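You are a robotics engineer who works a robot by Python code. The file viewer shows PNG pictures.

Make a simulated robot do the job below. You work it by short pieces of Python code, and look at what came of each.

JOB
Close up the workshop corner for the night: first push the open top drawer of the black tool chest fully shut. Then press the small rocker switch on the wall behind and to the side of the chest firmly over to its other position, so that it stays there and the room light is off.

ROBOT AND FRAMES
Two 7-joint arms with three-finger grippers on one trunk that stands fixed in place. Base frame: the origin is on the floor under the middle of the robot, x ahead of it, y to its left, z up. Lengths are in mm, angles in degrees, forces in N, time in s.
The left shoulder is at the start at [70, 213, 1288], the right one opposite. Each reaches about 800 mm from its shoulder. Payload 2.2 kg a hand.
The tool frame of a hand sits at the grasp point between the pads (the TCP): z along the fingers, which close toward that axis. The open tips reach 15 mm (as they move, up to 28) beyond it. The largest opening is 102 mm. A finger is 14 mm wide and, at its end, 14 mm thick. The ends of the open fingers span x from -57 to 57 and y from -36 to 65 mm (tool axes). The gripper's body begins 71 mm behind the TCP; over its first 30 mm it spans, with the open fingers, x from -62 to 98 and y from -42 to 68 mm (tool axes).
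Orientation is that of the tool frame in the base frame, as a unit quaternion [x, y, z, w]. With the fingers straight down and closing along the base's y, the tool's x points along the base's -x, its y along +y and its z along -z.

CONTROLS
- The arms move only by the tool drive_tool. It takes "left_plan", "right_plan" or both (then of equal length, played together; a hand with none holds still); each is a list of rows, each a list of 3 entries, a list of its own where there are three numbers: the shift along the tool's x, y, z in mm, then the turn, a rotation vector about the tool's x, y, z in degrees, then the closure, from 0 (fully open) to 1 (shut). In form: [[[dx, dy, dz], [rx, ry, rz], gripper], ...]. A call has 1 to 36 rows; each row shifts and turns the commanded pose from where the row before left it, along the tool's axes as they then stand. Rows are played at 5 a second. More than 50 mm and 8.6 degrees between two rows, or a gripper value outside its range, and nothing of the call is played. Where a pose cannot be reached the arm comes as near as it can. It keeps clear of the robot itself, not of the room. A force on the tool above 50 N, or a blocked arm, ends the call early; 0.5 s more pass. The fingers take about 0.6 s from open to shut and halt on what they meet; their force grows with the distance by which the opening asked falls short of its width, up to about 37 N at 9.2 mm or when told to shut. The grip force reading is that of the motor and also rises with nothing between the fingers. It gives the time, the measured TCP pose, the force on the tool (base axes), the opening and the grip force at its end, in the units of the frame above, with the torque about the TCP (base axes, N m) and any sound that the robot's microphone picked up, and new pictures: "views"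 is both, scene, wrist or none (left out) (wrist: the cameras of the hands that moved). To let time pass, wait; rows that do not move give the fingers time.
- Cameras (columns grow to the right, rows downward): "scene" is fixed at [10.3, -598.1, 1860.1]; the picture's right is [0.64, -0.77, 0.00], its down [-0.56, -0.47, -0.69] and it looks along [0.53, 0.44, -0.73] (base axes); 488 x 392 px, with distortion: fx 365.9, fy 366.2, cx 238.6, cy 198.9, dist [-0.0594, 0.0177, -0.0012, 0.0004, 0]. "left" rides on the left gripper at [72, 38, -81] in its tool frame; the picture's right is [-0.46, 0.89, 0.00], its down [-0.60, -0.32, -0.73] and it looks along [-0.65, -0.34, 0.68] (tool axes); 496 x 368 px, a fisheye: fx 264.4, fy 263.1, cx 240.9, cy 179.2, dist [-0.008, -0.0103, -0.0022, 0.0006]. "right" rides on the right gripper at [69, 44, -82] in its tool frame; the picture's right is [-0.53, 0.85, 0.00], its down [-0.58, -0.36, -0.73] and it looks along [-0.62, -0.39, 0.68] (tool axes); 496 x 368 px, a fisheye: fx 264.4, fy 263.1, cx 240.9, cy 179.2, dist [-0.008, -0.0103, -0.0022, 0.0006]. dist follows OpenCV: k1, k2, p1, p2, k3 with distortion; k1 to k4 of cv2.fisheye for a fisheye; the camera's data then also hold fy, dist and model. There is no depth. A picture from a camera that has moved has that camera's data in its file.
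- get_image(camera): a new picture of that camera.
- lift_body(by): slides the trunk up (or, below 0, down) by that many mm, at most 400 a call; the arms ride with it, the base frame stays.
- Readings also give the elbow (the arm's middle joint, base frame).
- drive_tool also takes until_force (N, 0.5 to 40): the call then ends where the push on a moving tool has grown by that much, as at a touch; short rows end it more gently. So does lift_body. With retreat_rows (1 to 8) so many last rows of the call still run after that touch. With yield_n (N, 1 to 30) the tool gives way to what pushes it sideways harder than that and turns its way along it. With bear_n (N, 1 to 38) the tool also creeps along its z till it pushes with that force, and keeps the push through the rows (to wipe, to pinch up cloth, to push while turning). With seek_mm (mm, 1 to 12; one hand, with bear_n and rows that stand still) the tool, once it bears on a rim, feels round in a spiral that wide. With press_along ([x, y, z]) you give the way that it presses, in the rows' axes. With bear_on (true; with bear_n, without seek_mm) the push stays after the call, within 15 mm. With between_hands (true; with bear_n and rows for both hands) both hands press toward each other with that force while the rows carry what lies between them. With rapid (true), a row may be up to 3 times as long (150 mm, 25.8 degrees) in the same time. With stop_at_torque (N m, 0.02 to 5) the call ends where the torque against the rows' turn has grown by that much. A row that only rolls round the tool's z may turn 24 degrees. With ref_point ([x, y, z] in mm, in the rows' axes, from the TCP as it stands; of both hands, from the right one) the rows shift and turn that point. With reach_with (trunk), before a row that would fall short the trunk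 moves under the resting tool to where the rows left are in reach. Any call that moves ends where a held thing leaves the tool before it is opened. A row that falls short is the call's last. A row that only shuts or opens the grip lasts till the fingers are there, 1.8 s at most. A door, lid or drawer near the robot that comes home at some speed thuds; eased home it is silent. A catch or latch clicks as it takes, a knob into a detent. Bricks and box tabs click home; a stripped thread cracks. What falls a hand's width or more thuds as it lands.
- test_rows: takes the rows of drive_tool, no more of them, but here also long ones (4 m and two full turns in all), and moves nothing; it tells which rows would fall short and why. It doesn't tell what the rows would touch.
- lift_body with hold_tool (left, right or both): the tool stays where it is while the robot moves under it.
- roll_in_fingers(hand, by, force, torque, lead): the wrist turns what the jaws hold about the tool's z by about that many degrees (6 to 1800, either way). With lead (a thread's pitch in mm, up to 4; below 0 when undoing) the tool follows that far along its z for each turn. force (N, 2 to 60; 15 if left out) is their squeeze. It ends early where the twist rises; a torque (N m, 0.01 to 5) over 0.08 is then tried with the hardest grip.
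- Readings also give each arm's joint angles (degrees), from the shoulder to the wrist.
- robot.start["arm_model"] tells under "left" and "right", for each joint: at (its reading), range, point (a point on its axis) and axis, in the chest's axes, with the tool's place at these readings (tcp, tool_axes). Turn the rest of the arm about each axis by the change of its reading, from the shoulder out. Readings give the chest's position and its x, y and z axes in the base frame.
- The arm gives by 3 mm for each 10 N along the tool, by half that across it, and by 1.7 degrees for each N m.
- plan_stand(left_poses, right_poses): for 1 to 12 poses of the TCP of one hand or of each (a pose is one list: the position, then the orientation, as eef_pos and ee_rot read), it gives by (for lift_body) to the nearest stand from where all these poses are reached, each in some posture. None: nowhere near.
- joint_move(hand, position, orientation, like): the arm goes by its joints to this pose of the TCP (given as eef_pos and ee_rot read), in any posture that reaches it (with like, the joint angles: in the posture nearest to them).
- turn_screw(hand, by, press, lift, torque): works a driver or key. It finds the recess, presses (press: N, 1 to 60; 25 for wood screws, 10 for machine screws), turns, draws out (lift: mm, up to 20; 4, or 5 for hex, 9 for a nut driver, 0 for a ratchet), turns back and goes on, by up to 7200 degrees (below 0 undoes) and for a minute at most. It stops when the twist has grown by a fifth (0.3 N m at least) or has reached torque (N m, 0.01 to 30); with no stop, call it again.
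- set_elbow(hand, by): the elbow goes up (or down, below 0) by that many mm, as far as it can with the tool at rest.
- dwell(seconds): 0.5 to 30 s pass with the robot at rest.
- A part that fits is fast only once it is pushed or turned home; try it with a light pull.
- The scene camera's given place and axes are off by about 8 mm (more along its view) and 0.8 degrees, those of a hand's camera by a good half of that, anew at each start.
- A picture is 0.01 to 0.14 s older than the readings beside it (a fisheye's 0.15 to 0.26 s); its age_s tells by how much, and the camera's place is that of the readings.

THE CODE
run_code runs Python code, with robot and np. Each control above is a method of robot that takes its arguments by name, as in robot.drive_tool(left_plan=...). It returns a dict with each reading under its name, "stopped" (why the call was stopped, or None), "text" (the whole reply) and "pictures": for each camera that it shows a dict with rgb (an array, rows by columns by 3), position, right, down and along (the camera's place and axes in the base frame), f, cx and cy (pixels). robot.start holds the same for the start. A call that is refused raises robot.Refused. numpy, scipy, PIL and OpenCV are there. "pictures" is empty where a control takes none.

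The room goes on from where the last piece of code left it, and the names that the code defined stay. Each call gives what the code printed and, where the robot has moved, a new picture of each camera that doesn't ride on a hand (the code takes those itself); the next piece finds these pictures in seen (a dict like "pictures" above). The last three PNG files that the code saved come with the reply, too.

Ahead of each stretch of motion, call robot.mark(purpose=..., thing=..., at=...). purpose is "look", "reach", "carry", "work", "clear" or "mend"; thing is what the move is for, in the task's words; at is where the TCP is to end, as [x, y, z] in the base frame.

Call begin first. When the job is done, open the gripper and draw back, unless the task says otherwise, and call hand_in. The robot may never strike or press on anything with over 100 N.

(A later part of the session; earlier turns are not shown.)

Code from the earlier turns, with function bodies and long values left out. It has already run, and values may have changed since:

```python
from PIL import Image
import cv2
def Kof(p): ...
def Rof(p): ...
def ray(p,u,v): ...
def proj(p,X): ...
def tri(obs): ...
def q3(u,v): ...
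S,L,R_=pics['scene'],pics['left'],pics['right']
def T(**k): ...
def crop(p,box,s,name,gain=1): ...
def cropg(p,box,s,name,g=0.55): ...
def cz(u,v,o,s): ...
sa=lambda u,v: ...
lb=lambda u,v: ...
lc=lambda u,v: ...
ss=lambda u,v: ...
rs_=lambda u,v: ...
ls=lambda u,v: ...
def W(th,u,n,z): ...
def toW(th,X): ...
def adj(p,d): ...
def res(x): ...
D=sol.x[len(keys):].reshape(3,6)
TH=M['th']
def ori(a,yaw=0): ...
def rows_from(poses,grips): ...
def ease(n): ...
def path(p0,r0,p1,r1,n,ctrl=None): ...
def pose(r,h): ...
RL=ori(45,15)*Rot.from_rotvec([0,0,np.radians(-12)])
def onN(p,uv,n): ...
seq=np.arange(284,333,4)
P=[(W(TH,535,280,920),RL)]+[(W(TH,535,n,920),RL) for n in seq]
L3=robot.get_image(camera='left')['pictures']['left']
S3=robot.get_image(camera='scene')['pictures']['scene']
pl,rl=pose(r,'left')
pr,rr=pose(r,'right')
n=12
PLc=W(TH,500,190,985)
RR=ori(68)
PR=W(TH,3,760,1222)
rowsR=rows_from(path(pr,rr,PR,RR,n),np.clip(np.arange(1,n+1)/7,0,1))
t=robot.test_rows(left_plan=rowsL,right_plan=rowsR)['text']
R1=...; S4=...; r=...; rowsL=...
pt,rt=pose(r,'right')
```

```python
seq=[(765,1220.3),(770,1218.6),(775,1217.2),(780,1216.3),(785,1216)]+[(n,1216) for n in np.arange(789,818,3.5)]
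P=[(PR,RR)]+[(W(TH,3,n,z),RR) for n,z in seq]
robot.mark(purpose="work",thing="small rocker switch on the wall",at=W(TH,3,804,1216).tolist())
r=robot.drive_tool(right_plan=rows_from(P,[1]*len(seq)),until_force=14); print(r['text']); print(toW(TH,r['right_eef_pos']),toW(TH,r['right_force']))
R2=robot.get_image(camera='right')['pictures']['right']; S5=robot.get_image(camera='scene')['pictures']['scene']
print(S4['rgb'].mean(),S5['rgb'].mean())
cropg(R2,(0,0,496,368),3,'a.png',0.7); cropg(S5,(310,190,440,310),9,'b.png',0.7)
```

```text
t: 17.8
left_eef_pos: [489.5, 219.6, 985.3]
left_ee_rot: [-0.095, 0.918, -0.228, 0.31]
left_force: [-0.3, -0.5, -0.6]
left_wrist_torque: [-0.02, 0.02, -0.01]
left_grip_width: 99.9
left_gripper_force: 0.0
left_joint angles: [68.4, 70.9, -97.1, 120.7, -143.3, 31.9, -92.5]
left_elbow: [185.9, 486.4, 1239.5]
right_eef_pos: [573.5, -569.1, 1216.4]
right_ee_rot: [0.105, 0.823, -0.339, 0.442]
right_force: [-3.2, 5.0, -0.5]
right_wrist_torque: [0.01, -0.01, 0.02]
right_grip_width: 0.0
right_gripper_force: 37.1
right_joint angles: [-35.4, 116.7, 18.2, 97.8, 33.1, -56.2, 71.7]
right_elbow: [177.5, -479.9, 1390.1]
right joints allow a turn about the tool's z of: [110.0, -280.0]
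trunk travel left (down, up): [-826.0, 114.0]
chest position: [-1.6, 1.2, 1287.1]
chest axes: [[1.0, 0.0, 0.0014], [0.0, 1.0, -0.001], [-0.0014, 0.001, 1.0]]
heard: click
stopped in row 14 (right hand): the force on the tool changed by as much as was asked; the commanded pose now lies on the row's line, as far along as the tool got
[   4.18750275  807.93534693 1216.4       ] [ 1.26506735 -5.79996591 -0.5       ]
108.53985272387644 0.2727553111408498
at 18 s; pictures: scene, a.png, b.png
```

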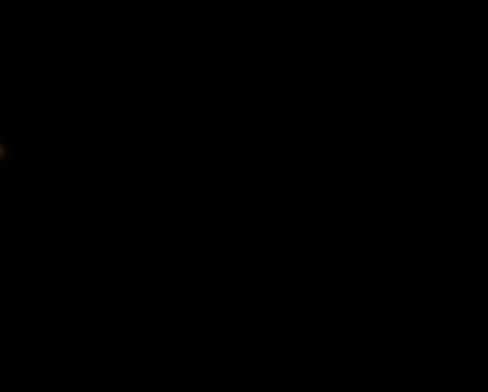

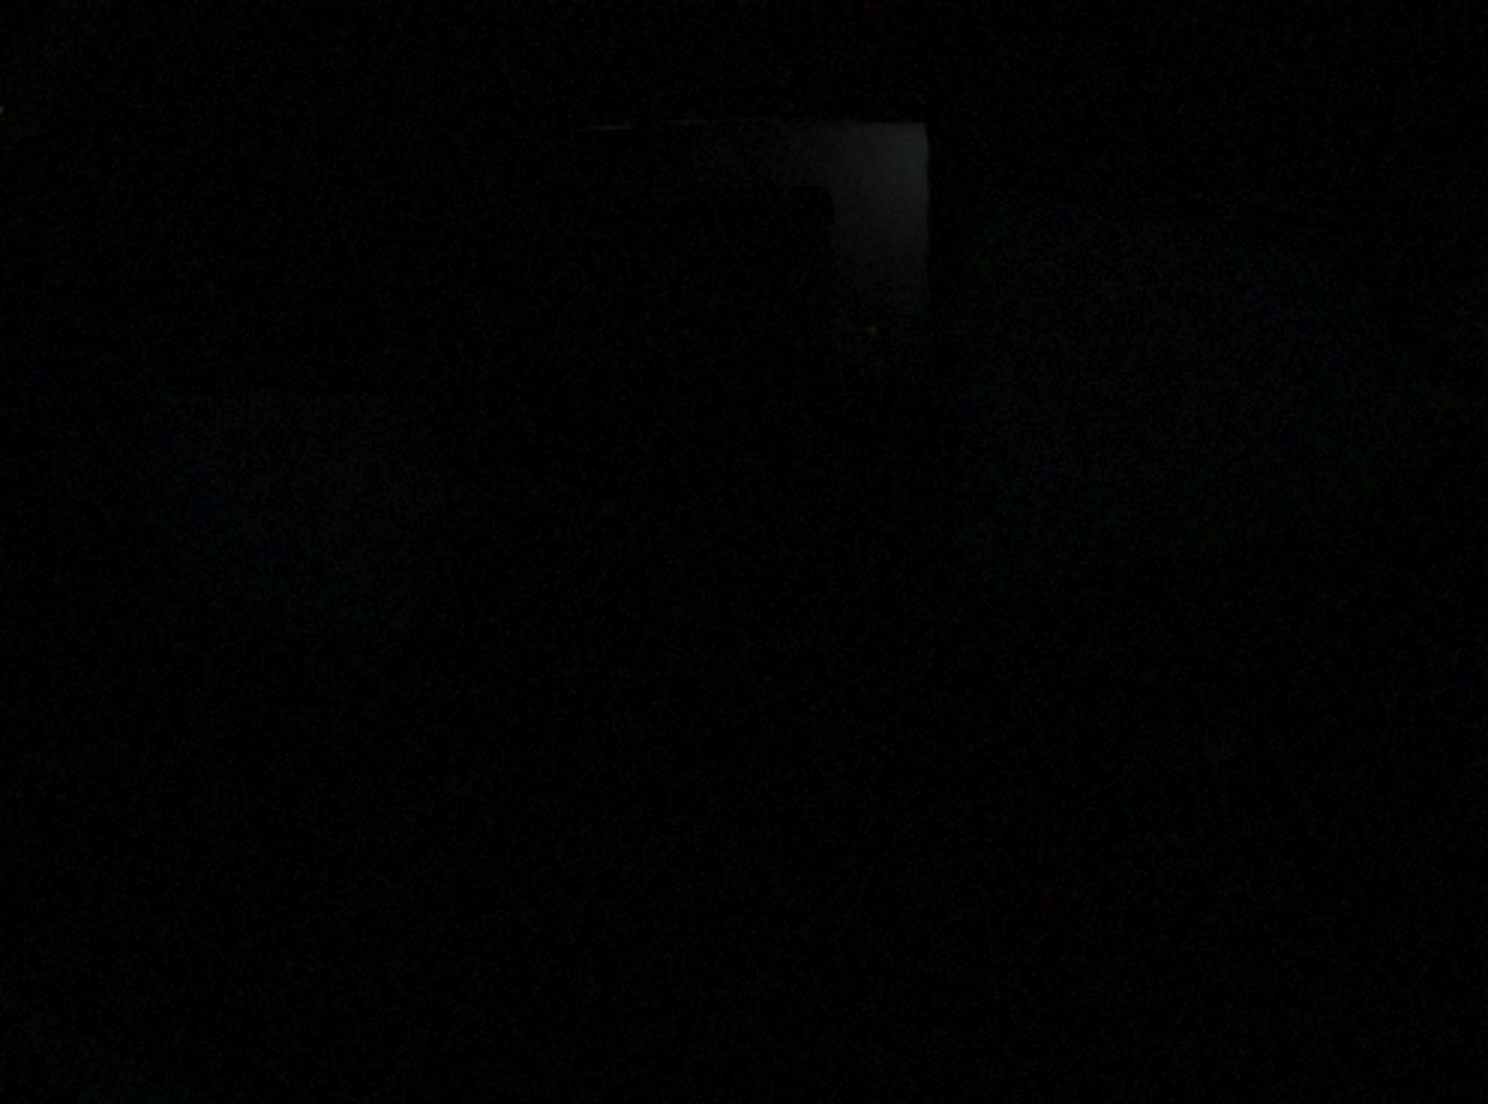

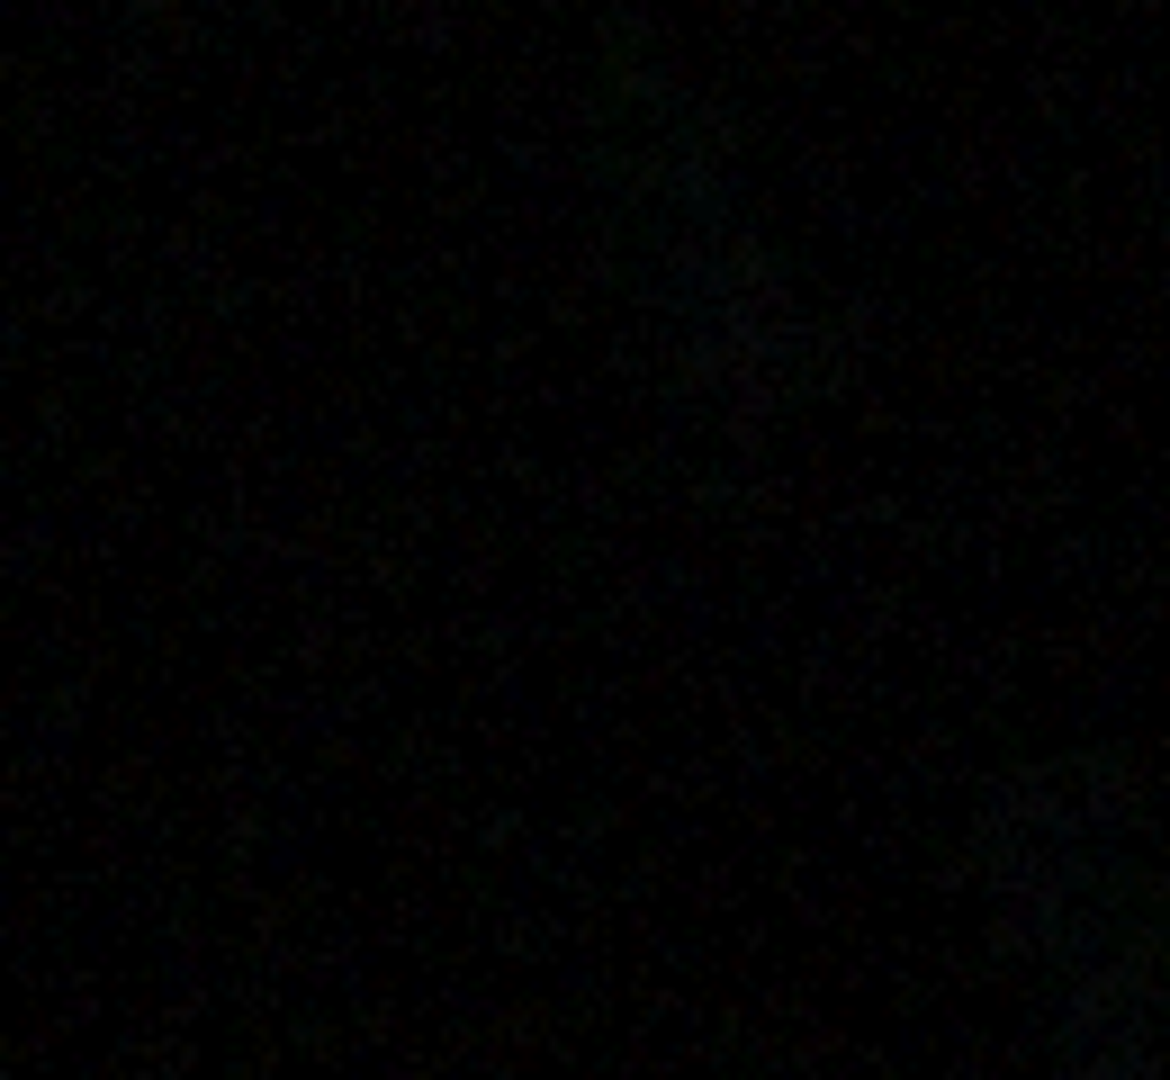

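```python
pr,rr=pose(r,'right')
PRc=W(TH,20,680,1245)
rows=rows_from(path(pr,rr,PRc,RR,6,ctrl=W(TH,4,740,1220)),[1,1,.75,.5,.25,0])
t=robot.test_rows(right_plan=rows)['text'];print(t)
if t.startswith('every'):
    robot.mark(purpose="clear",thing="small rocker switch on the wall",at=PRc.tolist())
    r=robot.drive_tool(right_plan=rows); print(r['text'])
    for c,nm in (('scene','a'),('left','b'),('right','c')):
        ims=[robot.get_image(camera=c)['pictures'][c]['rgb'].astype(float) for i in range(4)]
        print(c,[round(i.mean(),2) for i in ims])
        a=cv2.GaussianBlur(np.mean(ims,0),(0,0),1.0); a=np.clip(a/np.percentile(a,99)*255,0,255).astype(np.uint8)
        Image.fromarray(a).resize((a.shape[1]*2,a.shape[0]*2)).save(nm+'.png')
```

```text
every row is in reach
t: 19.5
left_eef_pos: [490.3, 219.3, 984.4]
left_ee_rot: [-0.096, 0.918, -0.227, 0.309]
left_force: [0.0, 0.1, -0.8]
left_wrist_torque: [-0.03, 0.0, -0.03]
left_grip_width: 99.9
left_gripper_force: 0.0
left_joint angles: [68.3, 70.9, -97.1, 120.7, -143.4, 31.9, -92.4]
left_elbow: [186.3, 490.7, 1239.3]
right_eef_pos: [496.8, -469.4, 1243.0]
right_ee_rot: [0.11, 0.821, -0.341, 0.444]
right_force: [-0.1, 0.5, -0.4]
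right_wrist_torque: [0.0, 0.01, 0.06]
right_grip_width: 99.7
right_gripper_force: 0.1
right_joint angles: [-20.3, 112.9, 16.6, 126.8, 34.8, -81.3, 74.7]
right_elbow: [140.2, -487.4, 1395.9]
right joints allow a turn about the tool's z of: [110.0, -270.0]
trunk travel left (down, up): [-826.0, 114.0]
chest position: [-0.9, -0.2, 1287.3]
chest axes: [[1.0, 0.0, 0.0001], [0.0, 1.0, 0.0002], [-0.0001, -0.0002, 1.0]]
scene [np.float64(0.28), np.float64(0.28), np.float64(0.28), np.float64(0.28)]
left [np.float64(0.32), np.float64(0.3), np.float64(0.3), np.float64(0.3)]
right [np.float64(0.31), np.float64(0.3), np.float64(0.31), np.float64(0.31)]
at 19 s; pictures: scene, a.png, b.png, c.png
```

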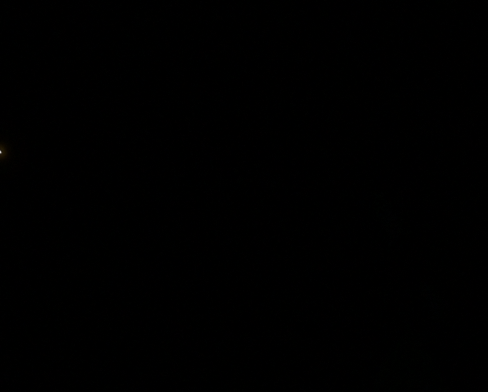

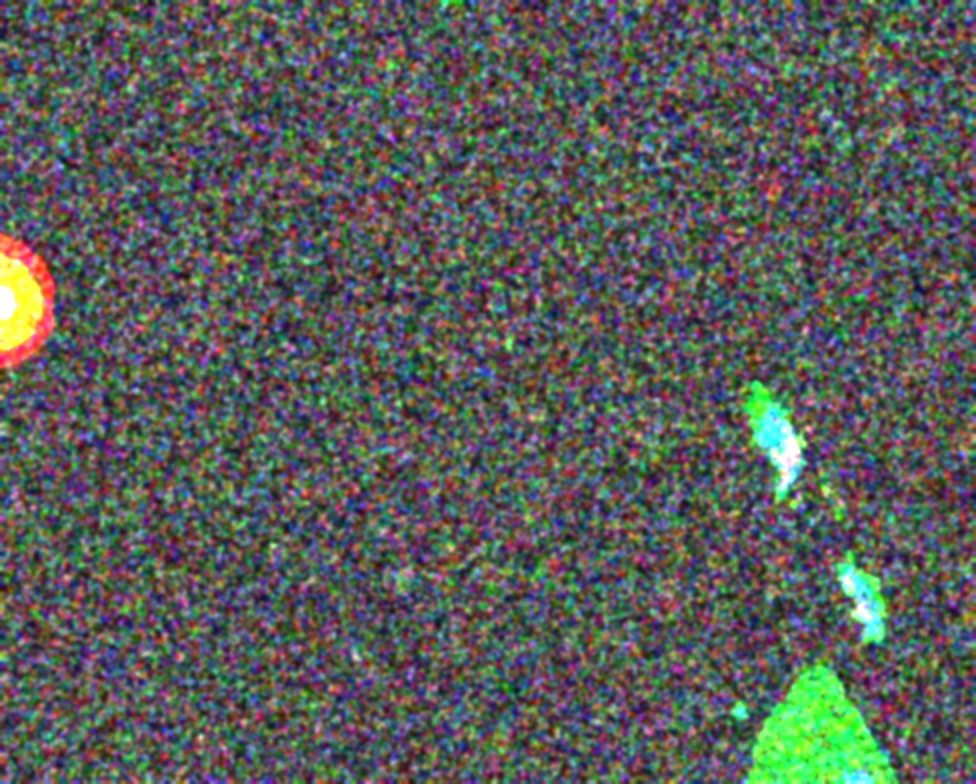

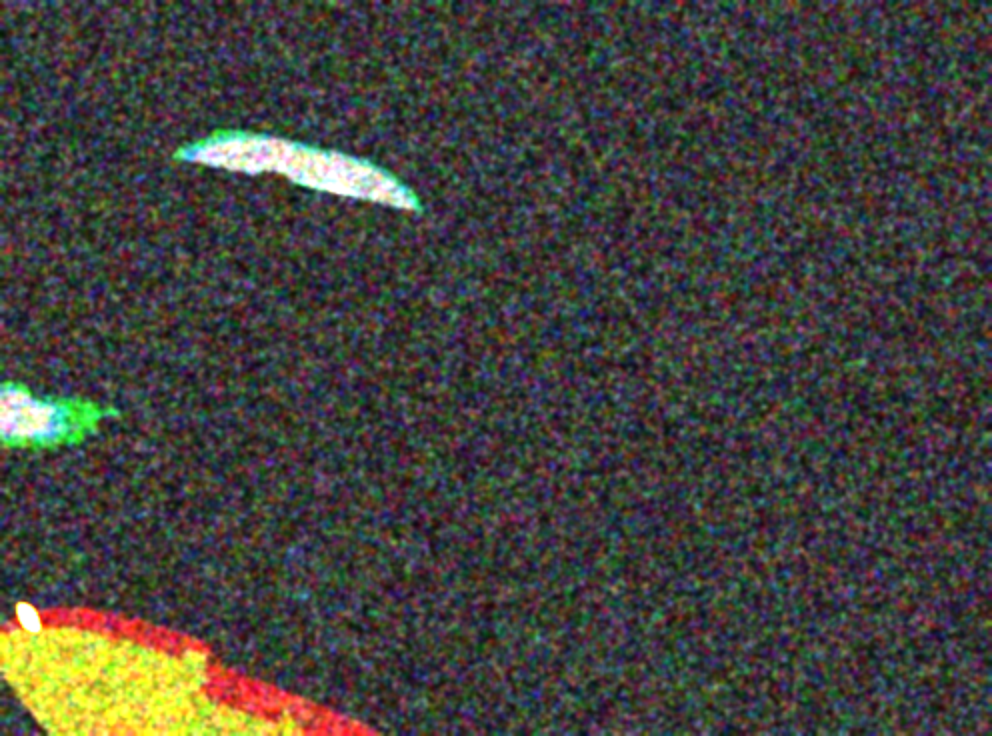

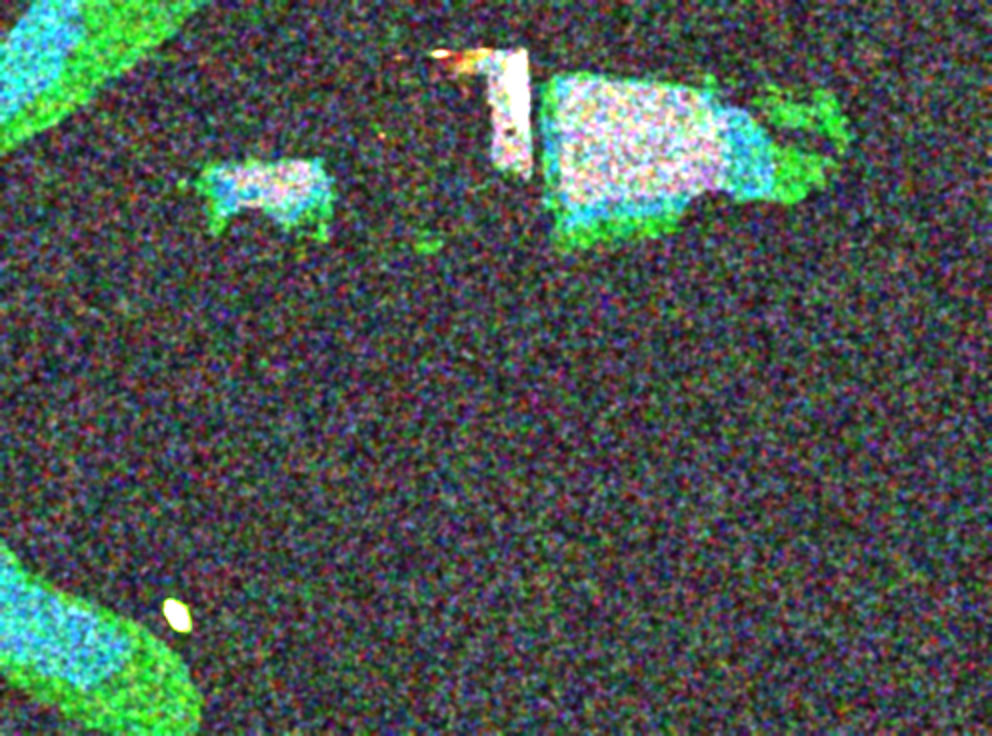

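Request:
hand_in()

```text
Handed in.
```

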